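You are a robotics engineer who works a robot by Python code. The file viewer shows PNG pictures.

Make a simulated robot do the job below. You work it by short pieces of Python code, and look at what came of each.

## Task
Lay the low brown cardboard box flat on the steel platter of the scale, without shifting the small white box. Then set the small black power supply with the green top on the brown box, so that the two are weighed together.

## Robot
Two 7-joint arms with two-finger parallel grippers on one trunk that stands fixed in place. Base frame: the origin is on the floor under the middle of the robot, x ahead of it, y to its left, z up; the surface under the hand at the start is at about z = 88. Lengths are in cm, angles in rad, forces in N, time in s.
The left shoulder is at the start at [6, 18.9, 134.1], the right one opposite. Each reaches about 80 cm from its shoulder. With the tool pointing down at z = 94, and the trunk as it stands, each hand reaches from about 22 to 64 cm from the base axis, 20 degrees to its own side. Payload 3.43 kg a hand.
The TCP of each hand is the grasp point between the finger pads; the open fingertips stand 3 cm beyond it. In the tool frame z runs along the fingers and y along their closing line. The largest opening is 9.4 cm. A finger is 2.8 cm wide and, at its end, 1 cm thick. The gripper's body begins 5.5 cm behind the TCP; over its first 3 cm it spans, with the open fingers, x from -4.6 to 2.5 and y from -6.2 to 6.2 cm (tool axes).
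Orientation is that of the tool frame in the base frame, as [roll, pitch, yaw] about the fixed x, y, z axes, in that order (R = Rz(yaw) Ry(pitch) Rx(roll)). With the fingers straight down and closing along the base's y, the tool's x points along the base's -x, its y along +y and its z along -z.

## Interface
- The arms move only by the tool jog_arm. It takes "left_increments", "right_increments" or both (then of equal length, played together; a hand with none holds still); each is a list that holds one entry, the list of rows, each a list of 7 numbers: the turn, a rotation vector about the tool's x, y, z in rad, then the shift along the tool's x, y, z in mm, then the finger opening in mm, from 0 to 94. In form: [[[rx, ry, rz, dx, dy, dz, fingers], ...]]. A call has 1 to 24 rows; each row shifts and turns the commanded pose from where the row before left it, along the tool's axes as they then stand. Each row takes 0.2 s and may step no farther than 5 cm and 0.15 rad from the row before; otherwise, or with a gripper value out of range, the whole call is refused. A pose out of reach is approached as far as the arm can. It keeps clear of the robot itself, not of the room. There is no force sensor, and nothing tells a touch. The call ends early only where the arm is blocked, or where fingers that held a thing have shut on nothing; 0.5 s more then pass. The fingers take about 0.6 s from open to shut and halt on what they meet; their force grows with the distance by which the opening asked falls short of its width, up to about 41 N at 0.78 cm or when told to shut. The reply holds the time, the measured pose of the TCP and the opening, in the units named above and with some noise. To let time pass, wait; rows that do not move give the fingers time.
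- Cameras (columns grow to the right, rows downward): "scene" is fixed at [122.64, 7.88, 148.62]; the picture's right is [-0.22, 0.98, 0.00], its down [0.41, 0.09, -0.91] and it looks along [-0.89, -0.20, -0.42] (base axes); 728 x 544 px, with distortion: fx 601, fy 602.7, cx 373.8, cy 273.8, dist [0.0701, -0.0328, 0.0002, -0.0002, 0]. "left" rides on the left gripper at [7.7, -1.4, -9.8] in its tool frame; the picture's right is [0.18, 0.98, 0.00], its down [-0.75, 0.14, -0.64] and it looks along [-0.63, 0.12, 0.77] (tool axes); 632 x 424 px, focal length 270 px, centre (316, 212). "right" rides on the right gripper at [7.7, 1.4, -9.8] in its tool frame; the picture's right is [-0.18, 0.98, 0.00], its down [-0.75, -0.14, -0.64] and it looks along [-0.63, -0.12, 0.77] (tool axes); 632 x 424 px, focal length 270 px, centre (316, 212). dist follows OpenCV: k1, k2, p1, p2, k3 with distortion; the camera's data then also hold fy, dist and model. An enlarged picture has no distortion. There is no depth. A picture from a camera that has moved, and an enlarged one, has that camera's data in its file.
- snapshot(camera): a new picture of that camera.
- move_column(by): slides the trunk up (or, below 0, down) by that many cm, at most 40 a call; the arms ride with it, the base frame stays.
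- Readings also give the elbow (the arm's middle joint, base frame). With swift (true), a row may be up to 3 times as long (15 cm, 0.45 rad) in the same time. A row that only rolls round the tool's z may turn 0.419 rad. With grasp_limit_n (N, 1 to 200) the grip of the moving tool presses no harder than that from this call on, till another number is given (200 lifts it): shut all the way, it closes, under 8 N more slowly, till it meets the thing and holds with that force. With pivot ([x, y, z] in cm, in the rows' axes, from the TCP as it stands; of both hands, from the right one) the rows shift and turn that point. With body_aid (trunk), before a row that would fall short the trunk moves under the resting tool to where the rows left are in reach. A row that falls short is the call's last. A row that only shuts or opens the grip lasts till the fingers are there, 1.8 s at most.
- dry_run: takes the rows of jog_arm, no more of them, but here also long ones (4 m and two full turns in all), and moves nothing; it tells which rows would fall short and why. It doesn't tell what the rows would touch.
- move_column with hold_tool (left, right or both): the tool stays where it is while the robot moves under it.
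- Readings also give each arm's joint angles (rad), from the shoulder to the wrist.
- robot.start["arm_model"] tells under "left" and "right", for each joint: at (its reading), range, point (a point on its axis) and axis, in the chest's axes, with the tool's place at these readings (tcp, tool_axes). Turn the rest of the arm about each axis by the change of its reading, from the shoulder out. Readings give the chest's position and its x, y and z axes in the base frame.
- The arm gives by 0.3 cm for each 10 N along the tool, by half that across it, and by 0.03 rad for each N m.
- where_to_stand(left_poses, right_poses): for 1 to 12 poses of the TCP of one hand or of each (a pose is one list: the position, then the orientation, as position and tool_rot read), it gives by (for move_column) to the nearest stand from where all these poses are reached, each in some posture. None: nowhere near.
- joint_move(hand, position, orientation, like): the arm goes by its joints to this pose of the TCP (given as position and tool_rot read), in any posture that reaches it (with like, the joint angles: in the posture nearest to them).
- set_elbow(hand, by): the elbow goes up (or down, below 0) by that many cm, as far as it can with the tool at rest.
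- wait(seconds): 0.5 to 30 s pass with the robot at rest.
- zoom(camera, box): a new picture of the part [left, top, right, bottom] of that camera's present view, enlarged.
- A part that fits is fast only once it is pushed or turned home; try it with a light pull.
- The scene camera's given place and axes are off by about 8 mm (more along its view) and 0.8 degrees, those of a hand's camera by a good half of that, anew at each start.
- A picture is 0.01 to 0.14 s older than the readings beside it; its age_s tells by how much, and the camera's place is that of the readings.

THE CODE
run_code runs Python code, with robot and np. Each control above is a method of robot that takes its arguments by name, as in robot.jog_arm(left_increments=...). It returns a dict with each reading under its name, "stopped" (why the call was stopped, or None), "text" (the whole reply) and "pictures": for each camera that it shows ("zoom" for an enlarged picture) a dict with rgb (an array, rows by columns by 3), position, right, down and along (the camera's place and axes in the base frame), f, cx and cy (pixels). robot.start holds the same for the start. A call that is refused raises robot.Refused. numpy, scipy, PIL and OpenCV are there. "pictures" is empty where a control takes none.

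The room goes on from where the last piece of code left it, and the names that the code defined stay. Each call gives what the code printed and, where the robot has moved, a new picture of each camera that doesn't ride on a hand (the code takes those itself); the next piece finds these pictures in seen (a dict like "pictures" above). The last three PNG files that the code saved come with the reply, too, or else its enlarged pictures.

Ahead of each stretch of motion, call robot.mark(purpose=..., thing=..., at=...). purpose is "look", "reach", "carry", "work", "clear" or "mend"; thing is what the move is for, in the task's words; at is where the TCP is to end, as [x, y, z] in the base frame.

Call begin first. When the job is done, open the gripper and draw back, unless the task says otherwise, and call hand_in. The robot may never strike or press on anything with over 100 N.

Request:
begin()

```text
The code runs in /workdir/runs/start0.
t: 0.0
left_position: [40.74, 27.84, 124.47]
left_tool_rot: [-3.141, -0.001, -3.141]
left_opening: 9.42
left_joint angles: [0.255, 0.401, -0.059, 2.053, 0.0, 0.745, -0.255]
left_elbow: [20.45, 22.67, 162.54]
right_position: [27.17, -39.27, 129.75]
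right_tool_rot: [3.141, -0.002, 3.142]
right_opening: 9.38
right_joint angles: [0.768, -0.019, 0.211, 2.066, 0.0, 0.883, -0.768]
right_elbow: [10.56, -23.2, 164.79]
trunk travel left (down, up): [-91.3, 7.7]
chest position: [0.06, -0.02, 134.16]
chest axes: [[1.0, -0.0002, -0.0009], [0.0002, 1.0, 0.0002], [0.0009, -0.0002, 1.0]]
at 0 s; pictures: scene
```

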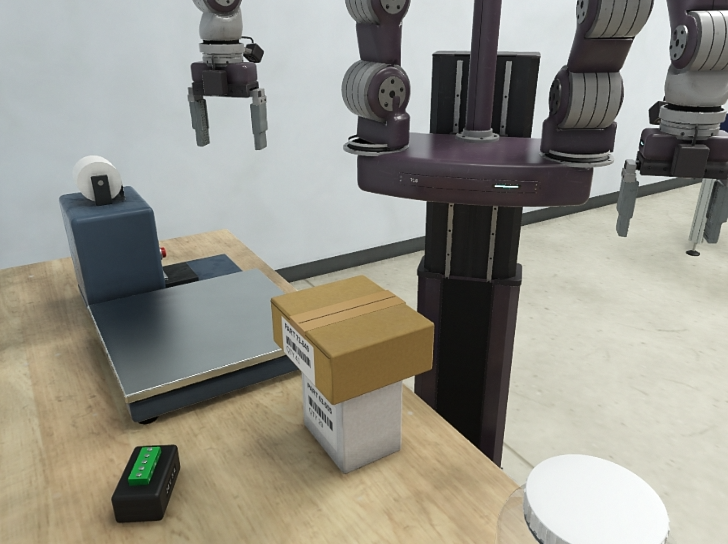

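```python
from PIL import Image
print(robot.start.keys())
for k,v in robot.start.items():
    if k not in('pictures',): print(k,v)
def save(p,name,s=1):
    im=Image.fromarray(p['rgb'])
    if s!=1: im=im.resize((int(im.width*s),int(im.height*s)),Image.LANCZOS)
    im.save(name)
S0=robot.start['pictures']['scene']
print({k:v for k,v in S0.items() if k!='rgb'})
L0=robot.snapshot(camera='left')['pictures']['left']
R0=robot.snapshot(camera='right')['pictures']['right']
for p in (L0,R0): print({k:v for k,v in p.items() if k!='rgb'})
save(L0,'l0.png',2);save(R0,'r0.png',2);save(S0,'s0.png',2)
```

```text
dict_keys(['stopped', 'text', 't', 'left_position', 'left_tool_rot', 'left_opening', 'left_joint angles', 'left_elbow', 'right_position', 'right_tool_rot', 'right_opening', 'right_joint angles', 'right_elbow', 'trunk travel left (down, up)', 'chest position', 'chest axes', 'pictures', 'arm_model'])
stopped None
text t: 0.0
left_position: [40.74, 27.84, 124.47]
left_tool_rot: [-3.141, -0.001, -3.141]
left_opening: 9.42
left_joint angles: [0.255, 0.401, -0.059, 2.053, 0.0, 0.745, -0.255]
left_elbow: [20.45, 22.67, 162.54]
right_position: [27.17, -39.27, 129.75]
right_tool_rot: [3.141, -0.002, 3.142]
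right_opening: 9.38
right_joint angles: [0.768, -0.019, 0.211, 2.066, 0.0, 0.883, -0.768]
right_elbow: [10.56, -23.2, 164.79]
trunk travel left (down, up): [-91.3, 7.7]
chest position: [0.06, -0.02, 134.16]
chest axes: [[1.0, -0.0002, -0.0009], [0.0002, 1.0, 0.0002], [0.0009, -0.0002, 1.0]]
t 0.0
left_position [40.74, 27.84, 124.47]
left_tool_rot [-3.141, -0.001, -3.141]
left_opening 9.42
left_joint angles [0.255, 0.401, -0.059, 2.053, 0.0, 0.745, -0.255]
left_elbow [20.45, 22.67, 162.54]
right_position [27.17, -39.27, 129.75]
right_tool_rot [3.141, -0.002, 3.142]
right_opening 9.38
right_joint angles [0.768, -0.019, 0.211, 2.066, 0.0, 0.883, -0.768]
right_elbow [10.56, -23.2, 164.79]
trunk travel left (down, up) [-91.3, 7.7]
chest position [0.06, -0.02, 134.16]
chest axes [[1.0, -0.0002, -0.0009], [0.0002, 1.0, 0.0002], [0.0009, -0.0002, 1.0]]
arm_model {'left': {'at': [0.25482, 0.40195, -0.05882, 2.05216, -0.00017, 0.74613, -0.25482], 'range': [[-2.25147, 2.25147], [-0.31416, 2.70526], [-0.45379, 1.65806], [0.03491, 2.56563], [-2.86234, 2.86234], [-2.00713, 0.95993], [-3.00197, 3.00197]], 'point': [[5.88, 18.91, -9.96], [5.87, 18.91, 0.04], [11.87, 20.48, 14.66], [20.19, 22.65, 28.45], [28.34, 24.77, 24.45], [40.44, 27.92, 10.96], [40.44, 27.92, 3.96]], 'axis': [[-0.0009, 0.0002, 1.0], [-0.2521, 0.9677, -0.0004], [-0.2521, 0.9677, -0.0004], [-0.2521, 0.9677, -0.0004], [-0.6576, -0.1709, 0.7337], [-0.252, 0.9677, -0.0004], [-0.001, 0.0001, 1.0]], 'slides': [False, False, False, False, False, False, False], 'tcp': [40.46, 27.92, -9.54], 'tool_axes': [[-1.0, 0.0001, -0.001], [0.0001, 1.0, -0.0001], [0.001, -0.0001, -1.0]]}, 'right': {'at': [0.76777, -0.0192, 0.21206, 2.06595, -0.00017, 0.88279, -0.7676], 'range': [[-2.25147, 2.25147], [-0.31416, 2.70526], [-0.45379, 1.65806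], [0.03491, 2.56563], [-2.86234, 2.86234], [-2.00713, 0.95993], [-3.00197, 3.00197]], 'point': [[5.88, -18.86, -9.95], [5.87, -18.85, 0.05], [5.64, -18.64, 15.92], [10.26, -23.11, 30.84], [16.66, -29.29, 28.04], [26.89, -39.16, 16.37], [26.9, -39.16, 9.37]], 'axis': [[0.0009, -0.0002, -1.0], [0.6945, 0.7195, 0.0005], [0.6945, 0.7195, 0.0005], [0.6945, 0.7195, 0.0005], [0.5564, -0.5367, -0.6343], [0.6944, 0.7195, 0.0004], [0.0008, -0.0003, -1.0]], 'slides': [False, False, False, False, False, False, False], 'tcp': [26.91, -39.16, -4.13], 'tool_axes': [[-1.0, 0.0001, -0.0008], [0.0001, 1.0, -0.0003], [0.0008, -0.0003, -1.0]]}}
{'position': array([122.64,   7.88, 148.62]), 'right': array([-0.2176,  0.976 ,  0.    ]), 'down': array([ 0.4063,  0.0906, -0.9092]), 'along': array([-0.8874, -0.1979, -0.4163]), 'f': 601.0, 'cx': 373.8, 'cy': 273.8, 'fy': 602.7, 'dist': array([ 0.0701, -0.0328,  0.0002, -0.0002,  0.    ]), 'model': 'radial', 'age_s': 0.078}
{'position': array([ 33.03,  26.5 , 134.07]), 'right': array([-1.820e-01,  9.833e-01, -3.000e-04]), 'down': array([0.7547, 0.1399, 0.641 ]), 'along': array([ 0.6303,  0.1164, -0.7676]), 'f': 270.3, 'cx': 316.0, 'cy': 212.0, 'age_s': 0.017}
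{'position': array([ 19.55, -37.62, 139.57]), 'right': array([0.1852, 0.9827, 0.002 ]), 'down': array([ 0.7544, -0.1434,  0.6406]), 'along': array([ 0.6298, -0.1171, -0.7679]), 'f': 270.3, 'cx': 316.0, 'cy': 212.0, 'age_s': 0.038}
at 0 s; pictures: l0.png, r0.png, s0.png
```

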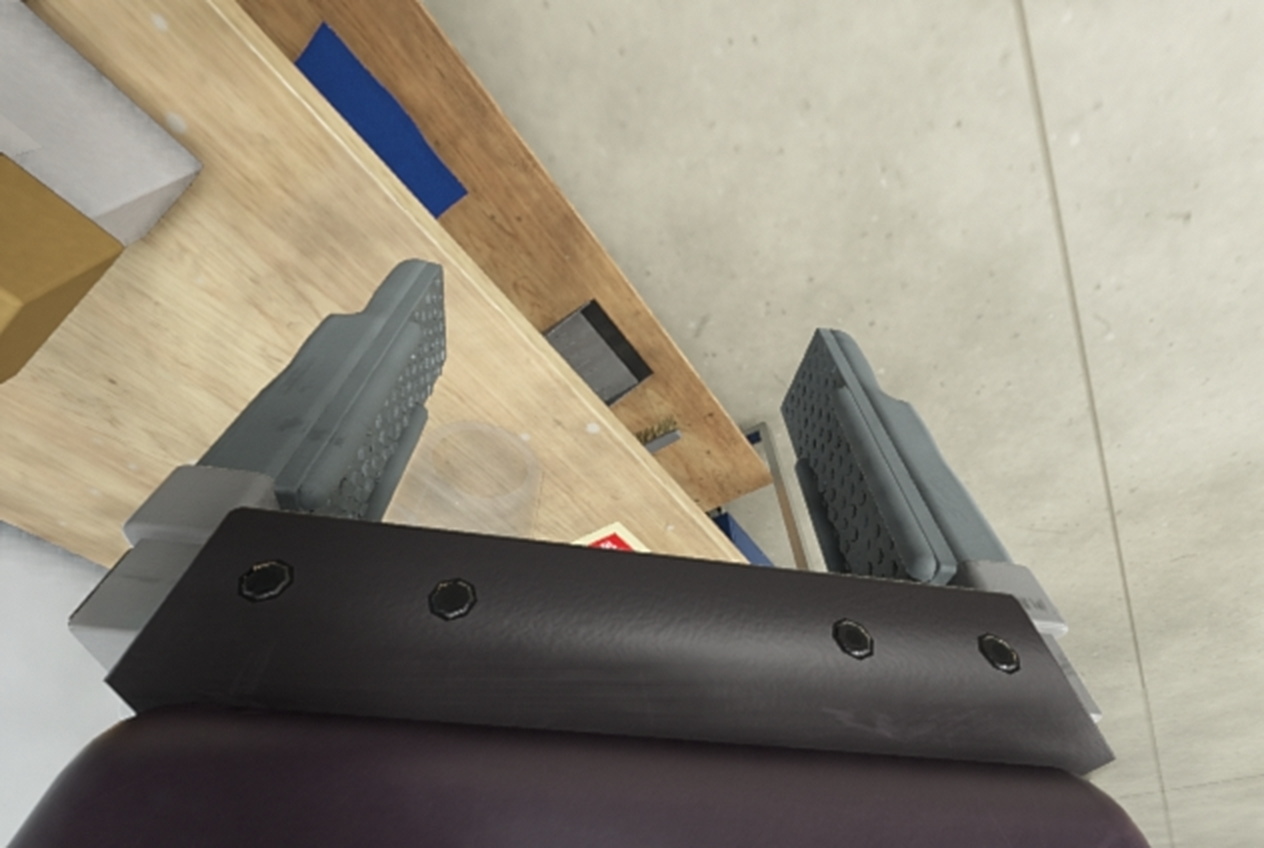

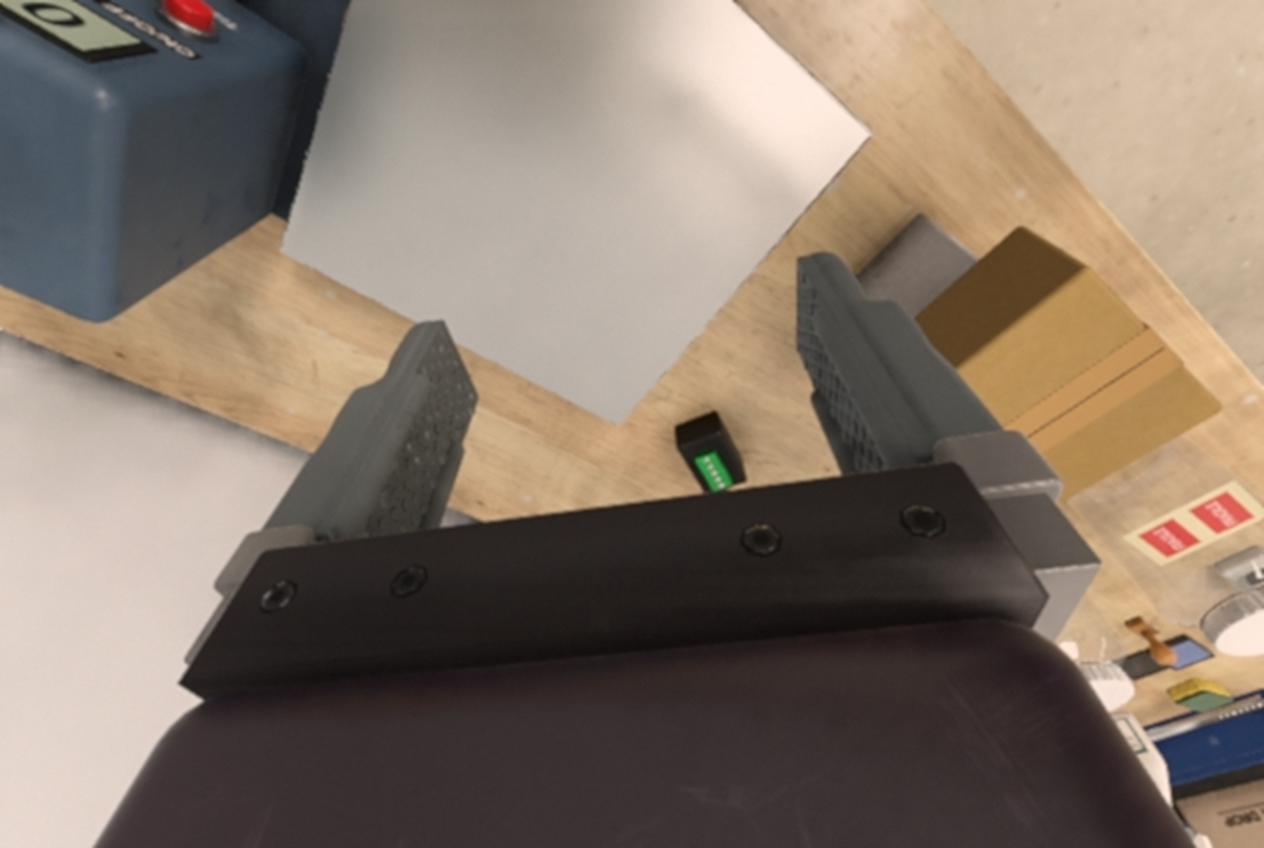

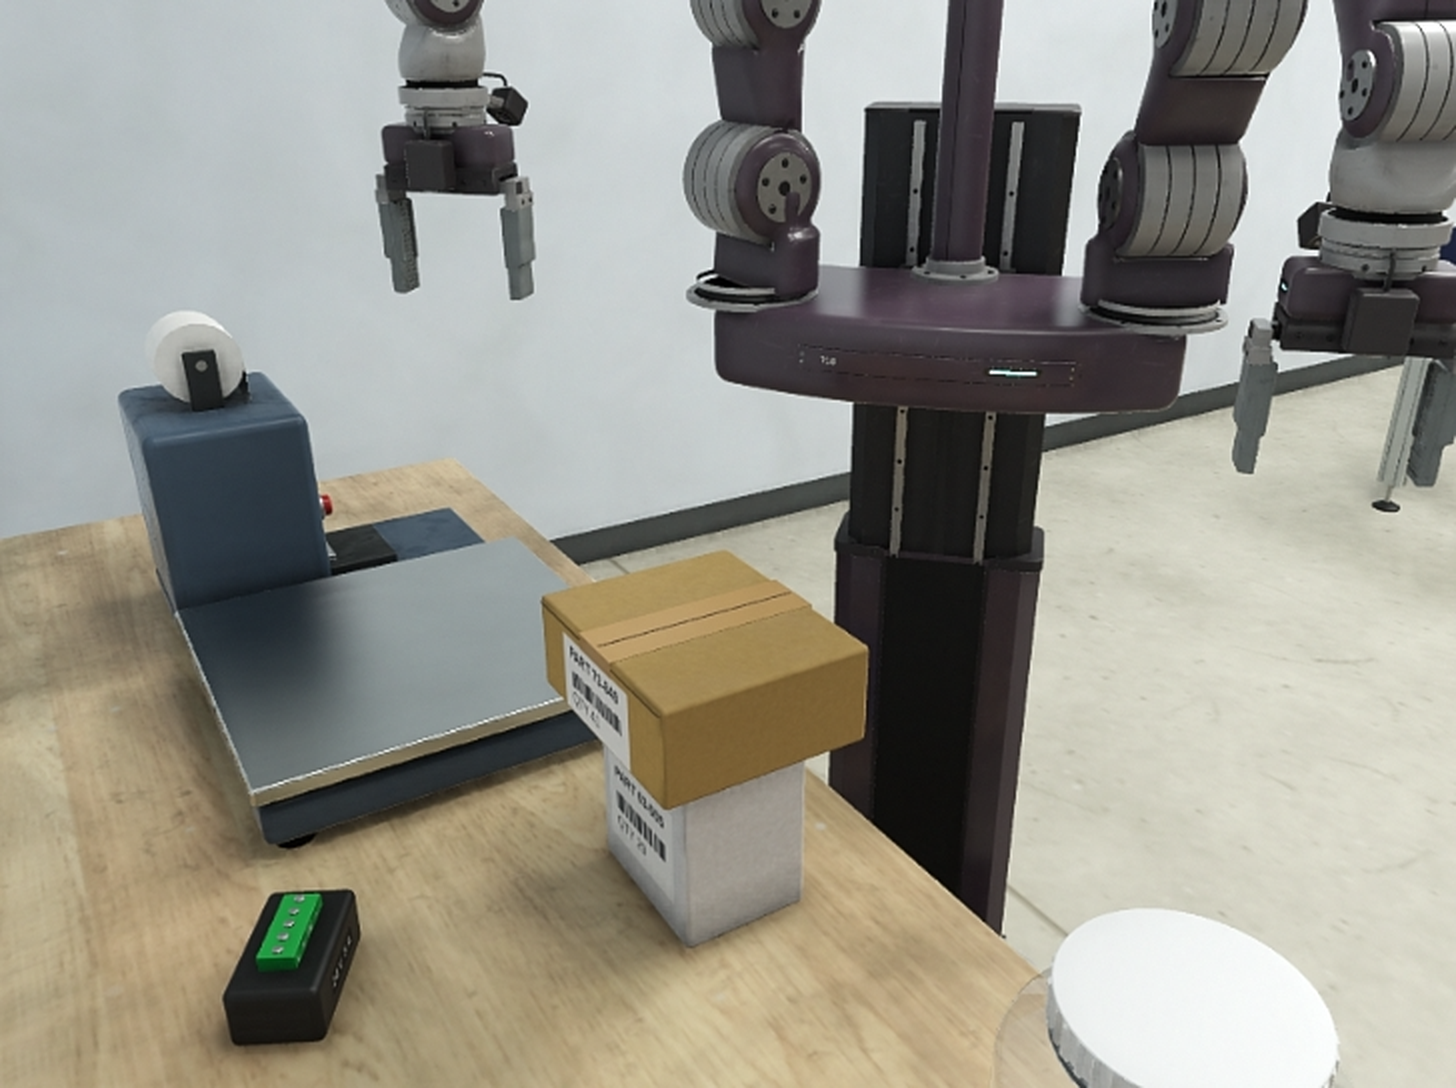

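```python
Z1=robot.zoom(camera='scene',box=[250,260,470,490])['pictures']['zoom']
Z2=robot.zoom(camera='scene',box=[50,220,330,440])['pictures']['zoom']
Z3=robot.zoom(camera='scene',box=[80,420,220,540])['pictures']['zoom']
for i,p in enumerate((Z1,Z2,Z3)):
    print(p['rgb'].shape,{k:v for k,v in p.items() if k!='rgb'})
    save(p,f'z{i+1}.png',2)
```

```text
(543, 728, 3) {'position': array([122.64,   7.88, 148.62]), 'right': array([-0.2176,  0.976 ,  0.    ]), 'down': array([ 0.4063,  0.0906, -0.9092]), 'along': array([-0.8874, -0.1979, -0.4163]), 'f': 1434.2, 'cx': 396.6, 'cy': 32.6, 'age_s': 0.078}
(543, 728, 3) {'position': array([122.64,   7.88, 148.62]), 'right': array([-0.2176,  0.976 ,  0.    ]), 'down': array([ 0.4063,  0.0906, -0.9092]), 'along': array([-0.8874, -0.1979, -0.4163]), 'f': 1493.6, 'cx': 813.3, 'cy': 133.1, 'age_s': 0.078}
(543, 728, 3) {'position': array([122.64,   7.88, 148.62]), 'right': array([-0.2176,  0.976 ,  0.    ]), 'down': array([ 0.4063,  0.0906, -0.9092]), 'along': array([-0.8874, -0.1979, -0.4163]), 'f': 2763.4, 'cx': 1375.6, 'cy': -658.7, 'age_s': 0.078}
at 0 s; pictures: z1.png, z2.png, z3.png
```

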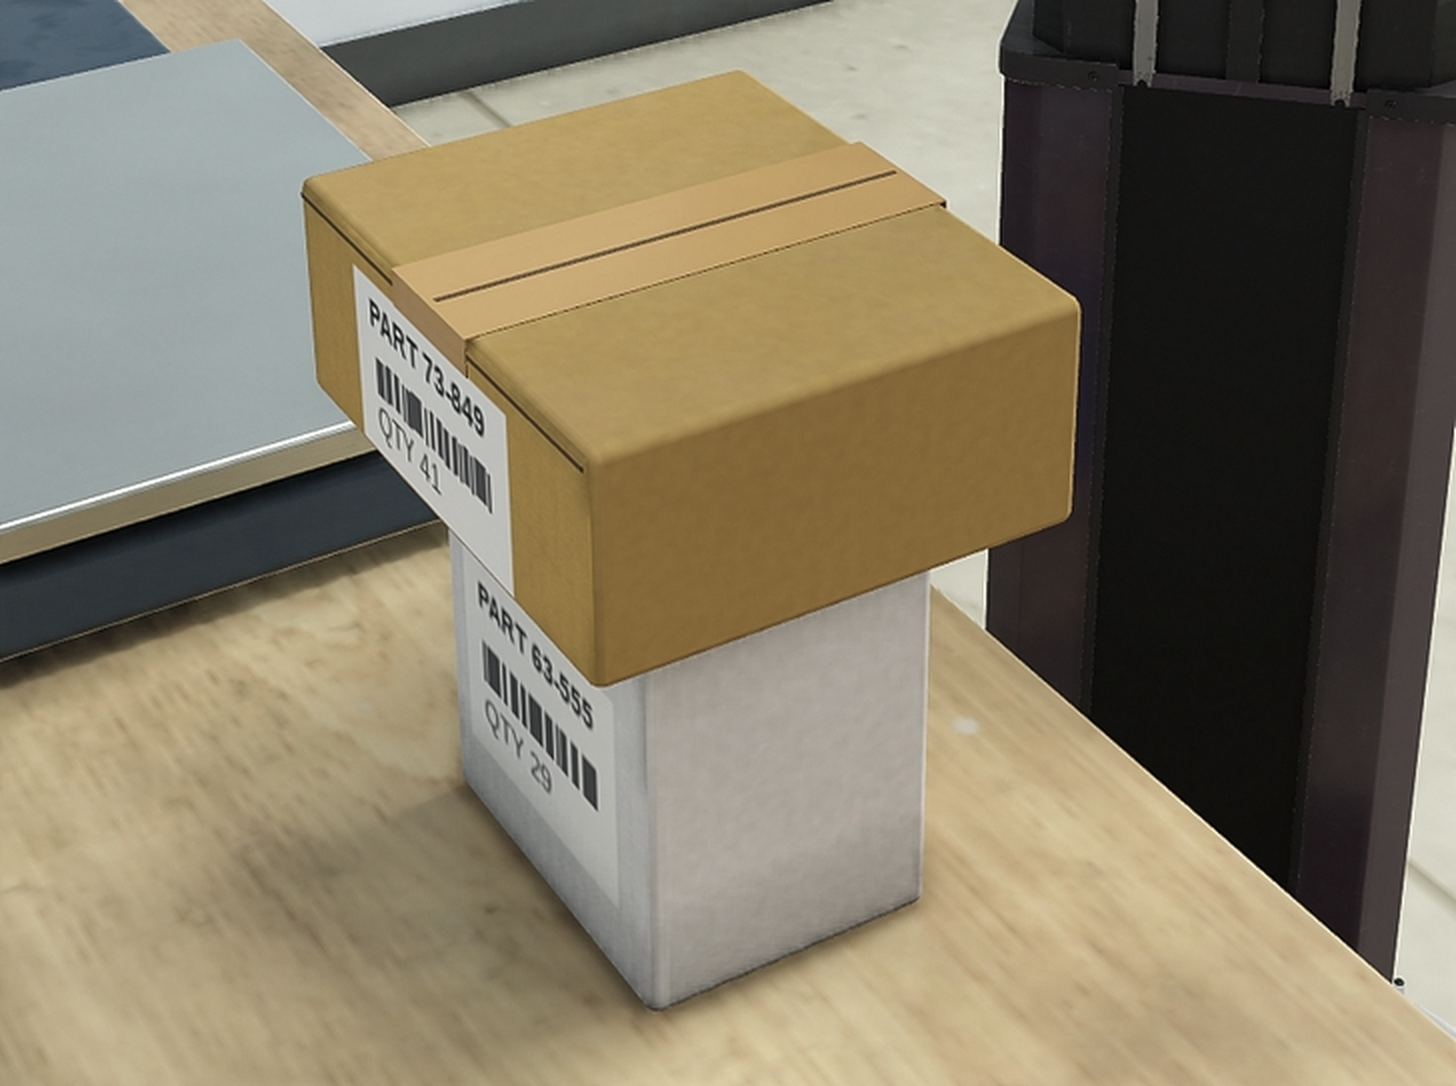

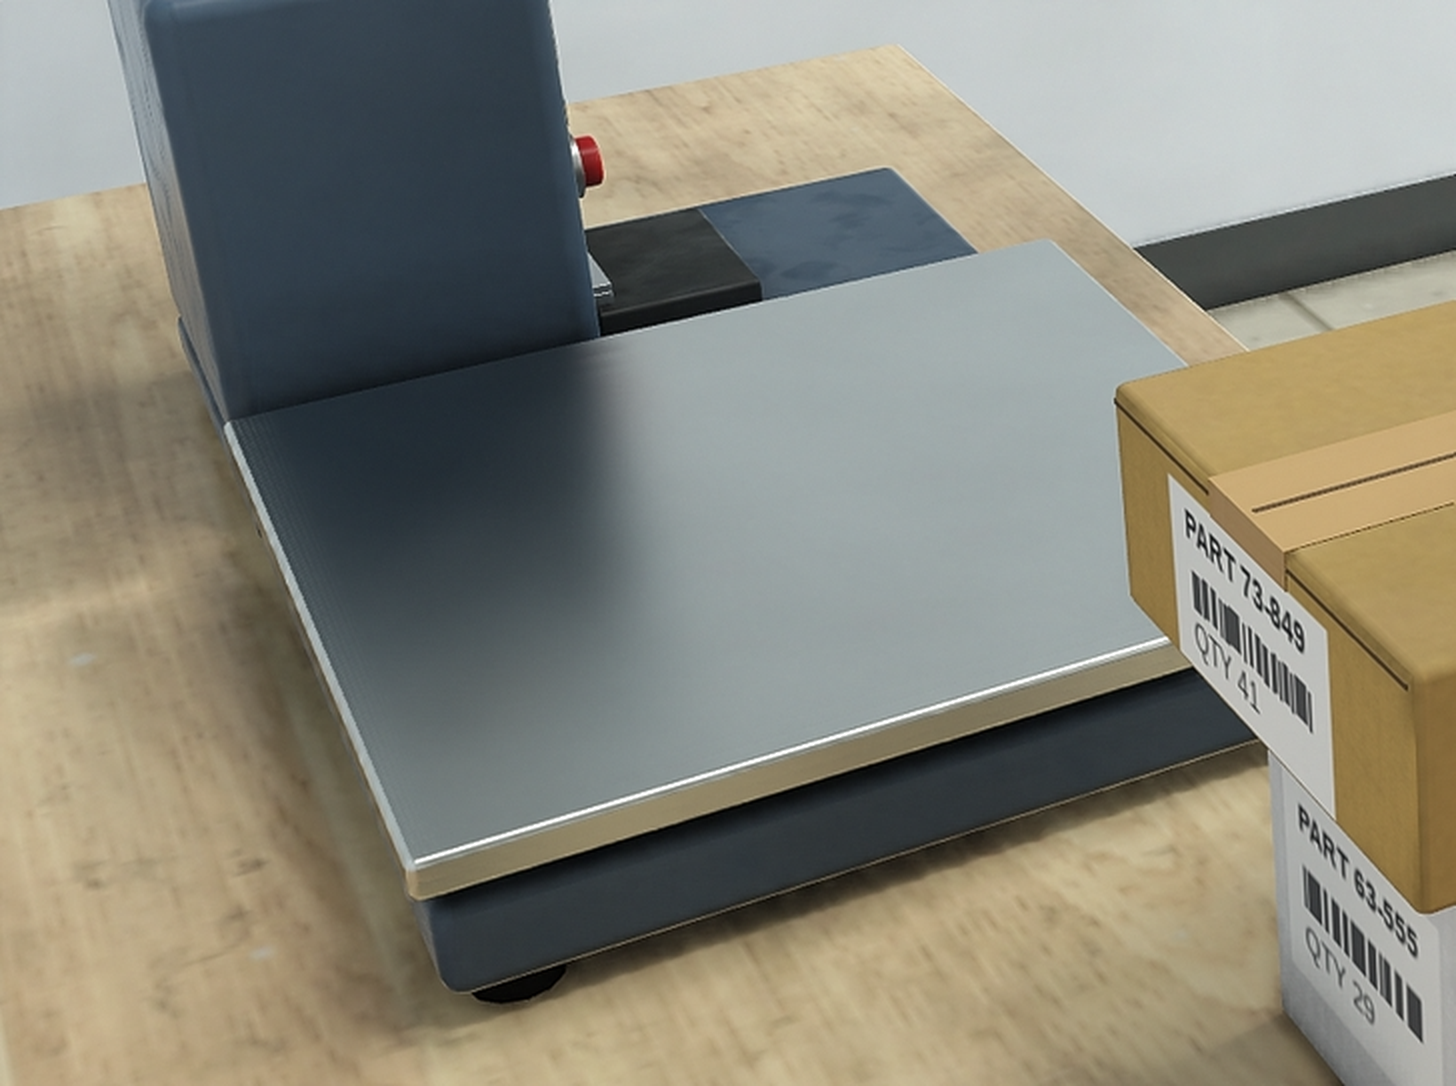

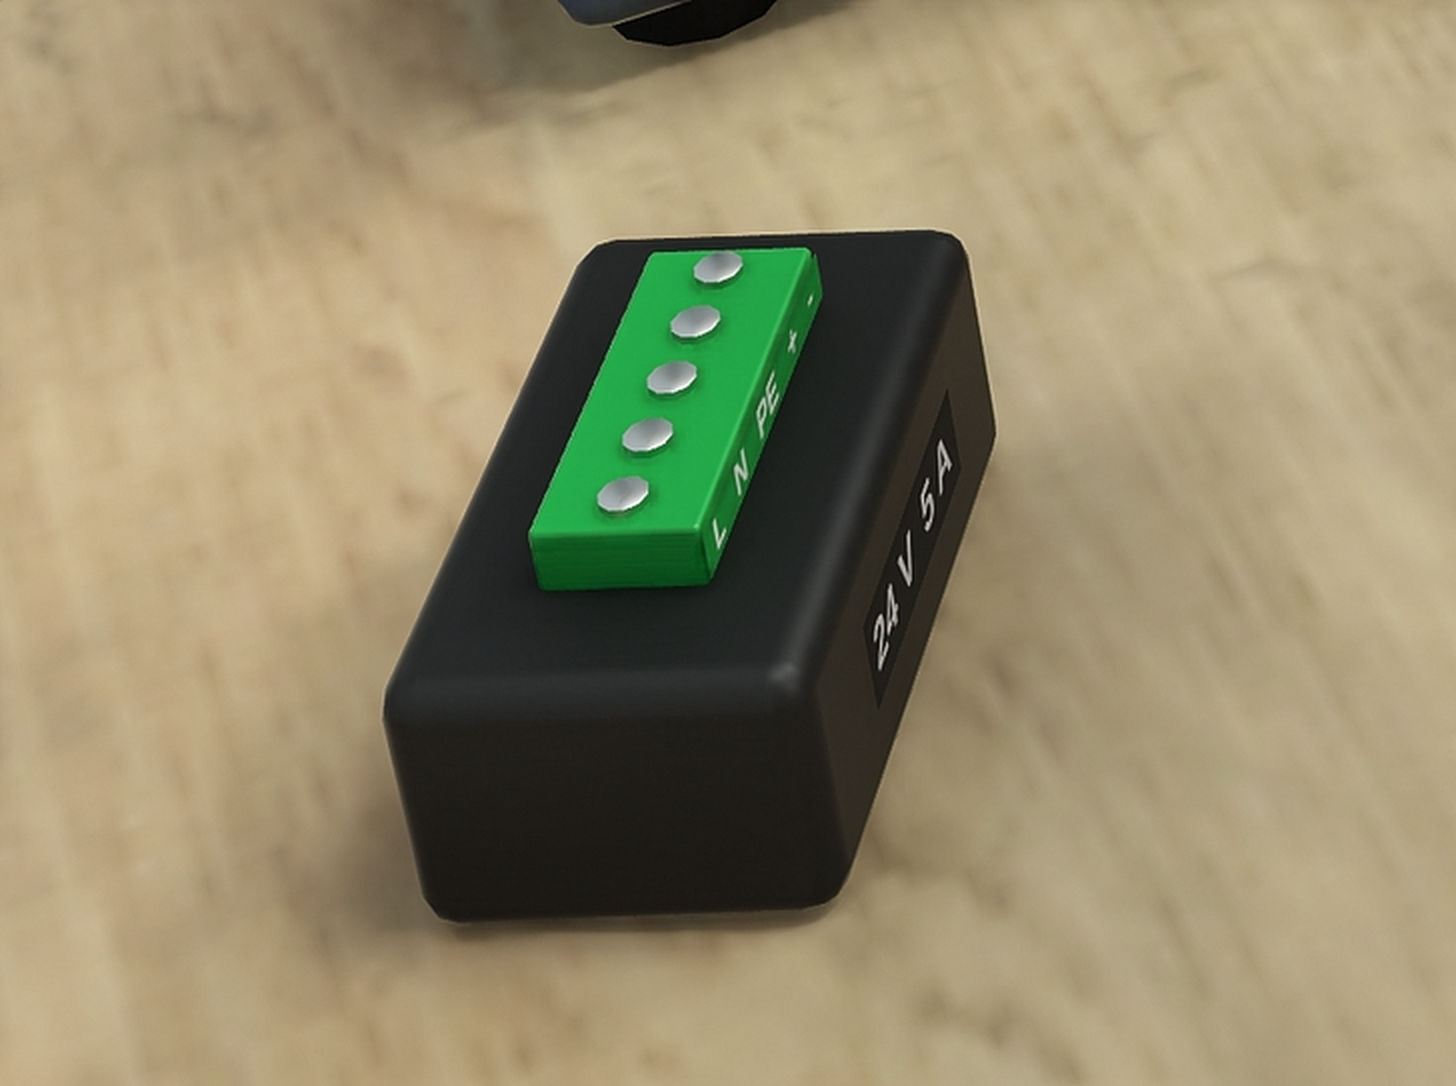

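```python
ZR1=robot.zoom(camera='right',box=[400,80,632,270])['pictures']['zoom']
ZL1=robot.zoom(camera='left',box=[0,0,200,210])['pictures']['zoom']
ZR2=robot.zoom(camera='right',box=[280,170,400,260])['pictures']['zoom']
for n,p in (('zr1',ZR1),('zl1',ZL1),('zr2',ZR2)):
    print(p['rgb'].shape,{k:v for k,v in p.items() if k!='rgb'})
    save(p,f'{n}.png',2)
```

```text
(424, 632, 3) {'position': array([ 19.55, -37.62, 139.57]), 'right': array([0.1852, 0.9827, 0.002 ]), 'down': array([ 0.7544, -0.1434,  0.6406]), 'along': array([ 0.6298, -0.1171, -0.7679]), 'f': 603.1, 'cx': -73.2, 'cy': 294.6, 'age_s': 0.038}
(424, 632, 3) {'position': array([ 33.03,  26.5 , 134.07]), 'right': array([-1.820e-01,  9.833e-01, -3.000e-04]), 'down': array([0.7547, 0.1399, 0.641 ]), 'along': array([ 0.6303,  0.1164, -0.7676]), 'f': 545.7, 'cx': 638.0, 'cy': 428.0, 'age_s': 0.017}
(424, 632, 3) {'position': array([ 19.55, -37.62, 139.57]), 'right': array([0.1852, 0.9827, 0.002 ]), 'down': array([ 0.7544, -0.1434,  0.6406]), 'along': array([ 0.6298, -0.1171, -0.7679]), 'f': 1273.2, 'cx': 202.9, 'cy': 197.9, 'age_s': 0.038}
at 0 s; pictures: zr1.png, zl1.png, zr2.png
```

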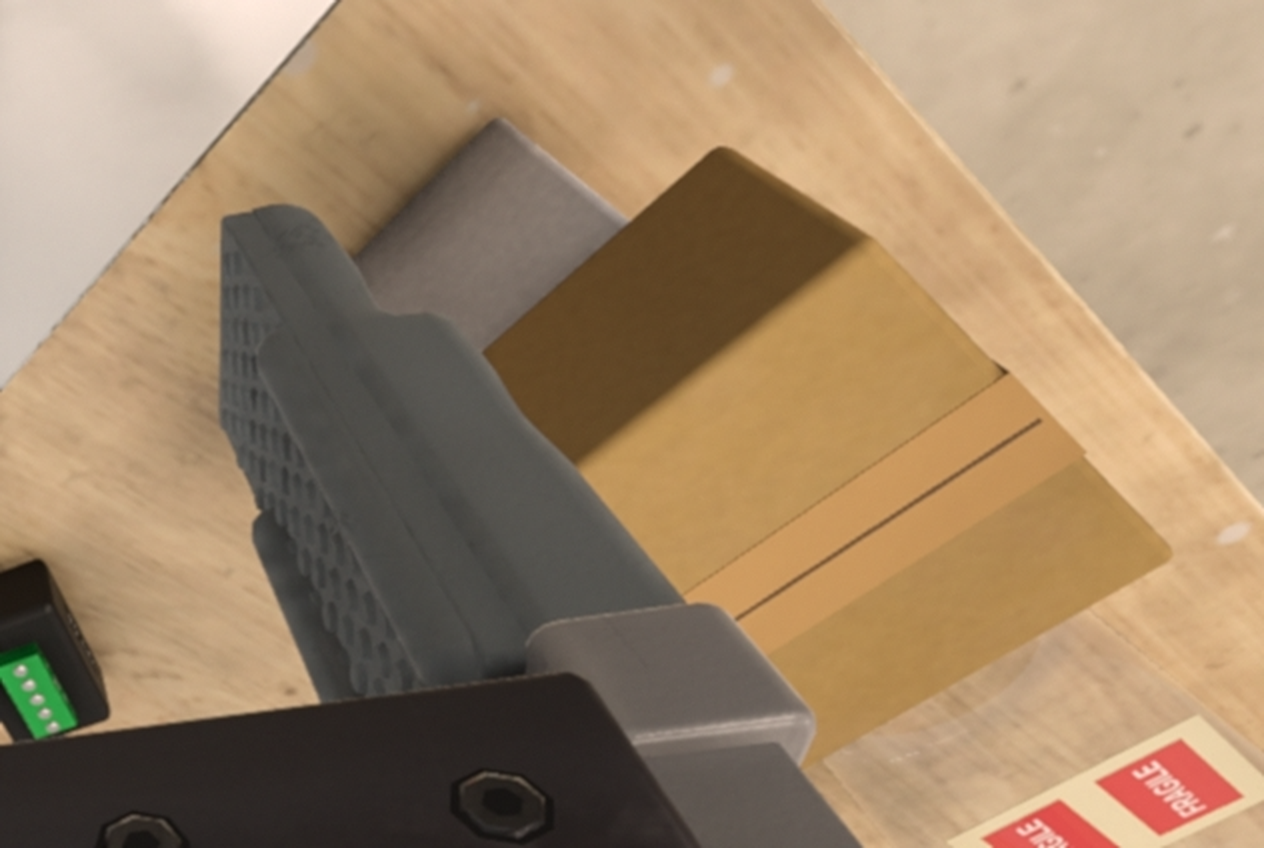

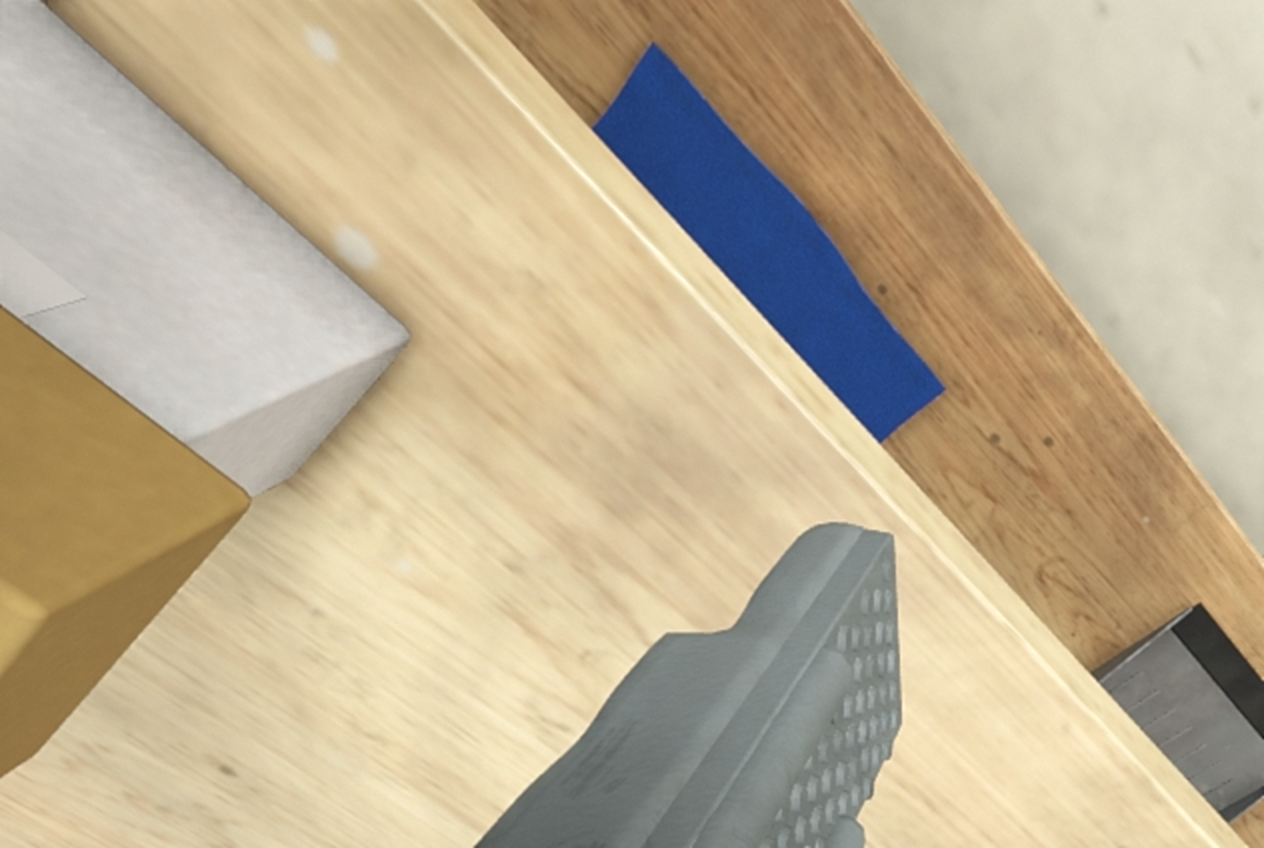

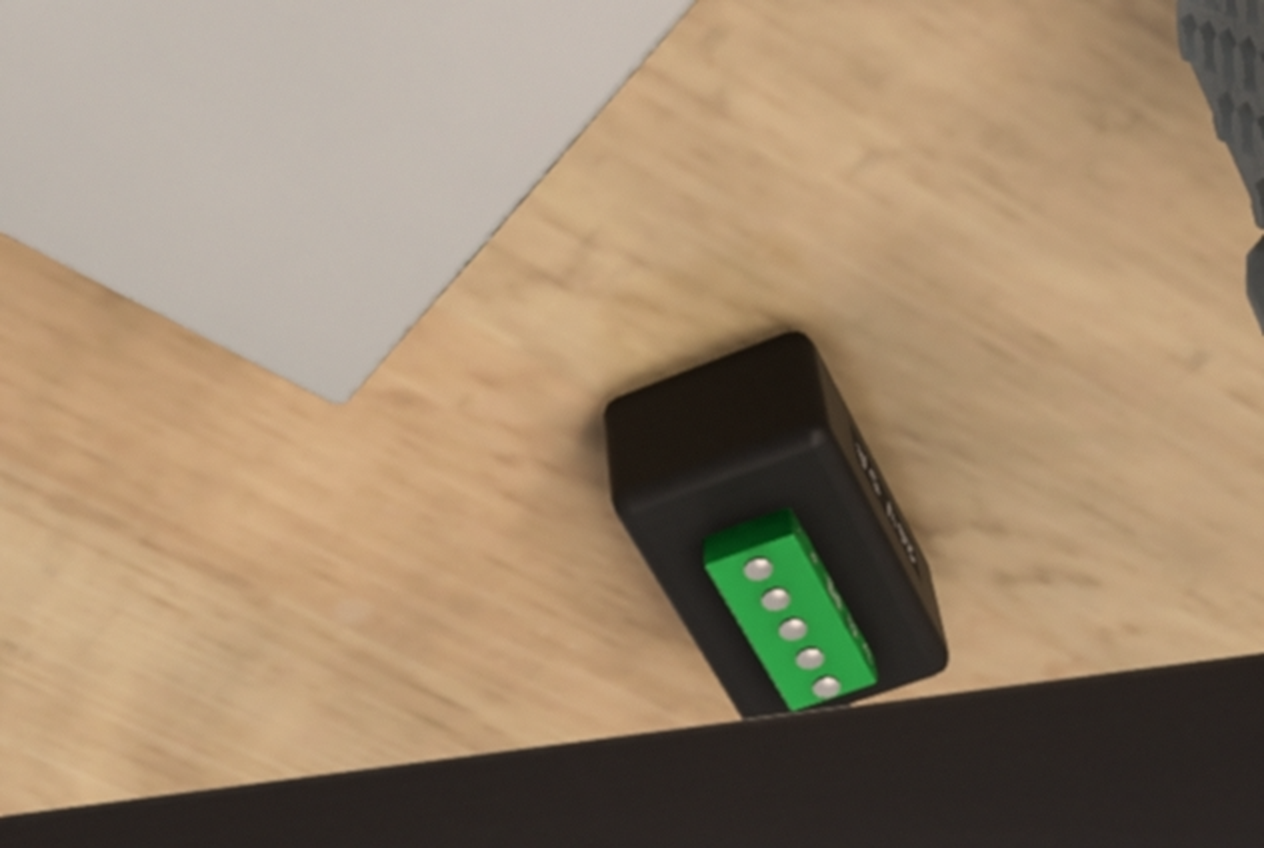

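```python
import cv2
from scipy.spatial.transform import Rotation as Rot
from scipy.optimize import least_squares
np.set_printoptions(precision=2,suppress=True,linewidth=150)
def ray(p,u,v,s=2):
    u=(u+0.5)/s-0.5; v=(v+0.5)/s-0.5
    if 'dist' in p:
        K=np.array([[p['f'],0,p['cx']],[0,p['fy'],p['cy']],[0,0,1]])
        x,y=cv2.undistortPoints(np.array([[[u,v]]],float),K,np.array(p['dist']))[0,0]
    else:
        x=(u-p['cx'])/p['f'];y=(v-p['cy'])/p['f']
    d=x*np.array(p['right'])+y*np.array(p['down'])+np.array(p['along'])
    return np.array(p['position'],float),d/np.linalg.norm(d)
def atz(p,u,v,z,s=2):
    o,d=ray(p,u,v,s);return o+d*(z-o[2])/d[2]
def tri(*obs):
    A=np.zeros((3,3));b=np.zeros(3);rs=[ray(*o) for o in obs]
    for o,d in rs:
        M=np.eye(3)-np.outer(d,d);A+=M;b+=M@o
    X=np.linalg.solve(A,b)
    return X,[round(float(np.linalg.norm(np.cross(X-o,d))),2) for o,d in rs]
print('B',tri((Z1,738,67),(ZR1,868,235)))
print('C',tri((Z1,1081,300),(ZR1,1174,553),(ZL1,45,612)))
print("C'",tri((Z1,1072,520),(ZL1,252,497)))
print('tape',tri((Z1,895,172),(ZR1,1040,421)))
print('tape',tri((Z1,858,141),(ZR1,1007,373)))
print('tape',tri((Z1,946,203),(ZR1,1085,454)))
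print('wC',tri((Z1,921,900),(ZL1,411,338)))
print('spot',tri((Z1,965,725),(ZL1,354,248)),tri((Z1,965,725),(ZL1,320,45)))
print(atz(Z1,965,725,88),atz(ZL1,354,248,88),atz(ZL1,320,45,88),atz(ZR1,721,75,88),atz(ZR1,1233,533,88))
for a,b in zip([(718,267),(695,321),(671,377),(647,435),(623,495)],[(758,568),(776,599),(793,629),(810,658),(826,687)]):
    print('screw',tri((Z3,*a),(ZR2,*b)))
print('platter',tri((Z2,410,872),(ZR2,342,405)),tri((Z2,226,424),(R0,281,250)))
print('white', atz(Z1,655,1015,88),atz(Z1,921,900,88),atz(Z1,462,780,88),atz(ZR1,497,116,88),atz(ZL1,411,338,88))
```

```text
B (array([ 37.86, -13.05, 108.53]), [0.13, 0.13])
C (array([ 51.02,  -0.28, 109.15]), [0.82, 0.08, 0.85])
C' (array([ 51.18,  -0.37, 101.87]), [0.94, 0.94])
tape (array([ 44.93,  -6.31, 108.84]), [0.07, 0.07])
tape (array([ 42.99,  -7.89, 108.79]), [0.09, 0.09])
tape (array([ 46.51,  -4.43, 108.79]), [0.05, 0.05])
wC (array([51.39, -4.55, 86.97]), [0.88, 0.88])
spot (array([47.16, -3.63, 90.49]), [0.5, 0.5]) (array([41.9 , -4.73, 86.73]), [0.94, 0.94])
[44.4  -3.64 88.  ] [47.91 -5.97 88.  ] [41.5  -4.96 88.  ] [41.42 -5.37 88.  ] [71.79 28.03 88.  ]
screw (array([ 65.26, -36.69,  92.4 ]), [0.4, 0.4])
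screw (array([ 66.43, -36.35,  92.43]), [0.39, 0.39])
screw (array([ 67.6 , -36.02,  92.44]), [0.39, 0.39])
screw (array([ 68.76, -35.68,  92.44]), [0.38, 0.38])
screw (array([ 69.93, -35.35,  92.44]), [0.39, 0.39])
platter (array([ 56.89, -45.68,  93.58]), [0.53, 0.53]) (array([ 31.76, -70.19,  93.7 ]), [0.66, 0.66])
white [ 59.89 -10.3   88.  ] [53.28 -3.54 88.  ] [ 50.86 -19.3   88.  ] [ 41.44 -14.18  88.  ] [50.91 -4.87 88.  ]
at 0 s; pictures: none, as the robot has not moved
```

```python
ZF1=robot.zoom(camera='scene',box=[160,60,300,165])['pictures']['zoom']
ZF2=robot.zoom(camera='scene',box=[590,130,728,260])['pictures']['zoom']
ZR3=robot.zoom(camera='right',box=[330,0,632,200])['pictures']['zoom']
for n,p in (('zf1',ZF1),('zf2',ZF2),('zr3',ZR3)):
    save(p,f'{n}.png',2)
```

```text
at 0 s; pictures: zf1.png, zf2.png, zr3.png
```

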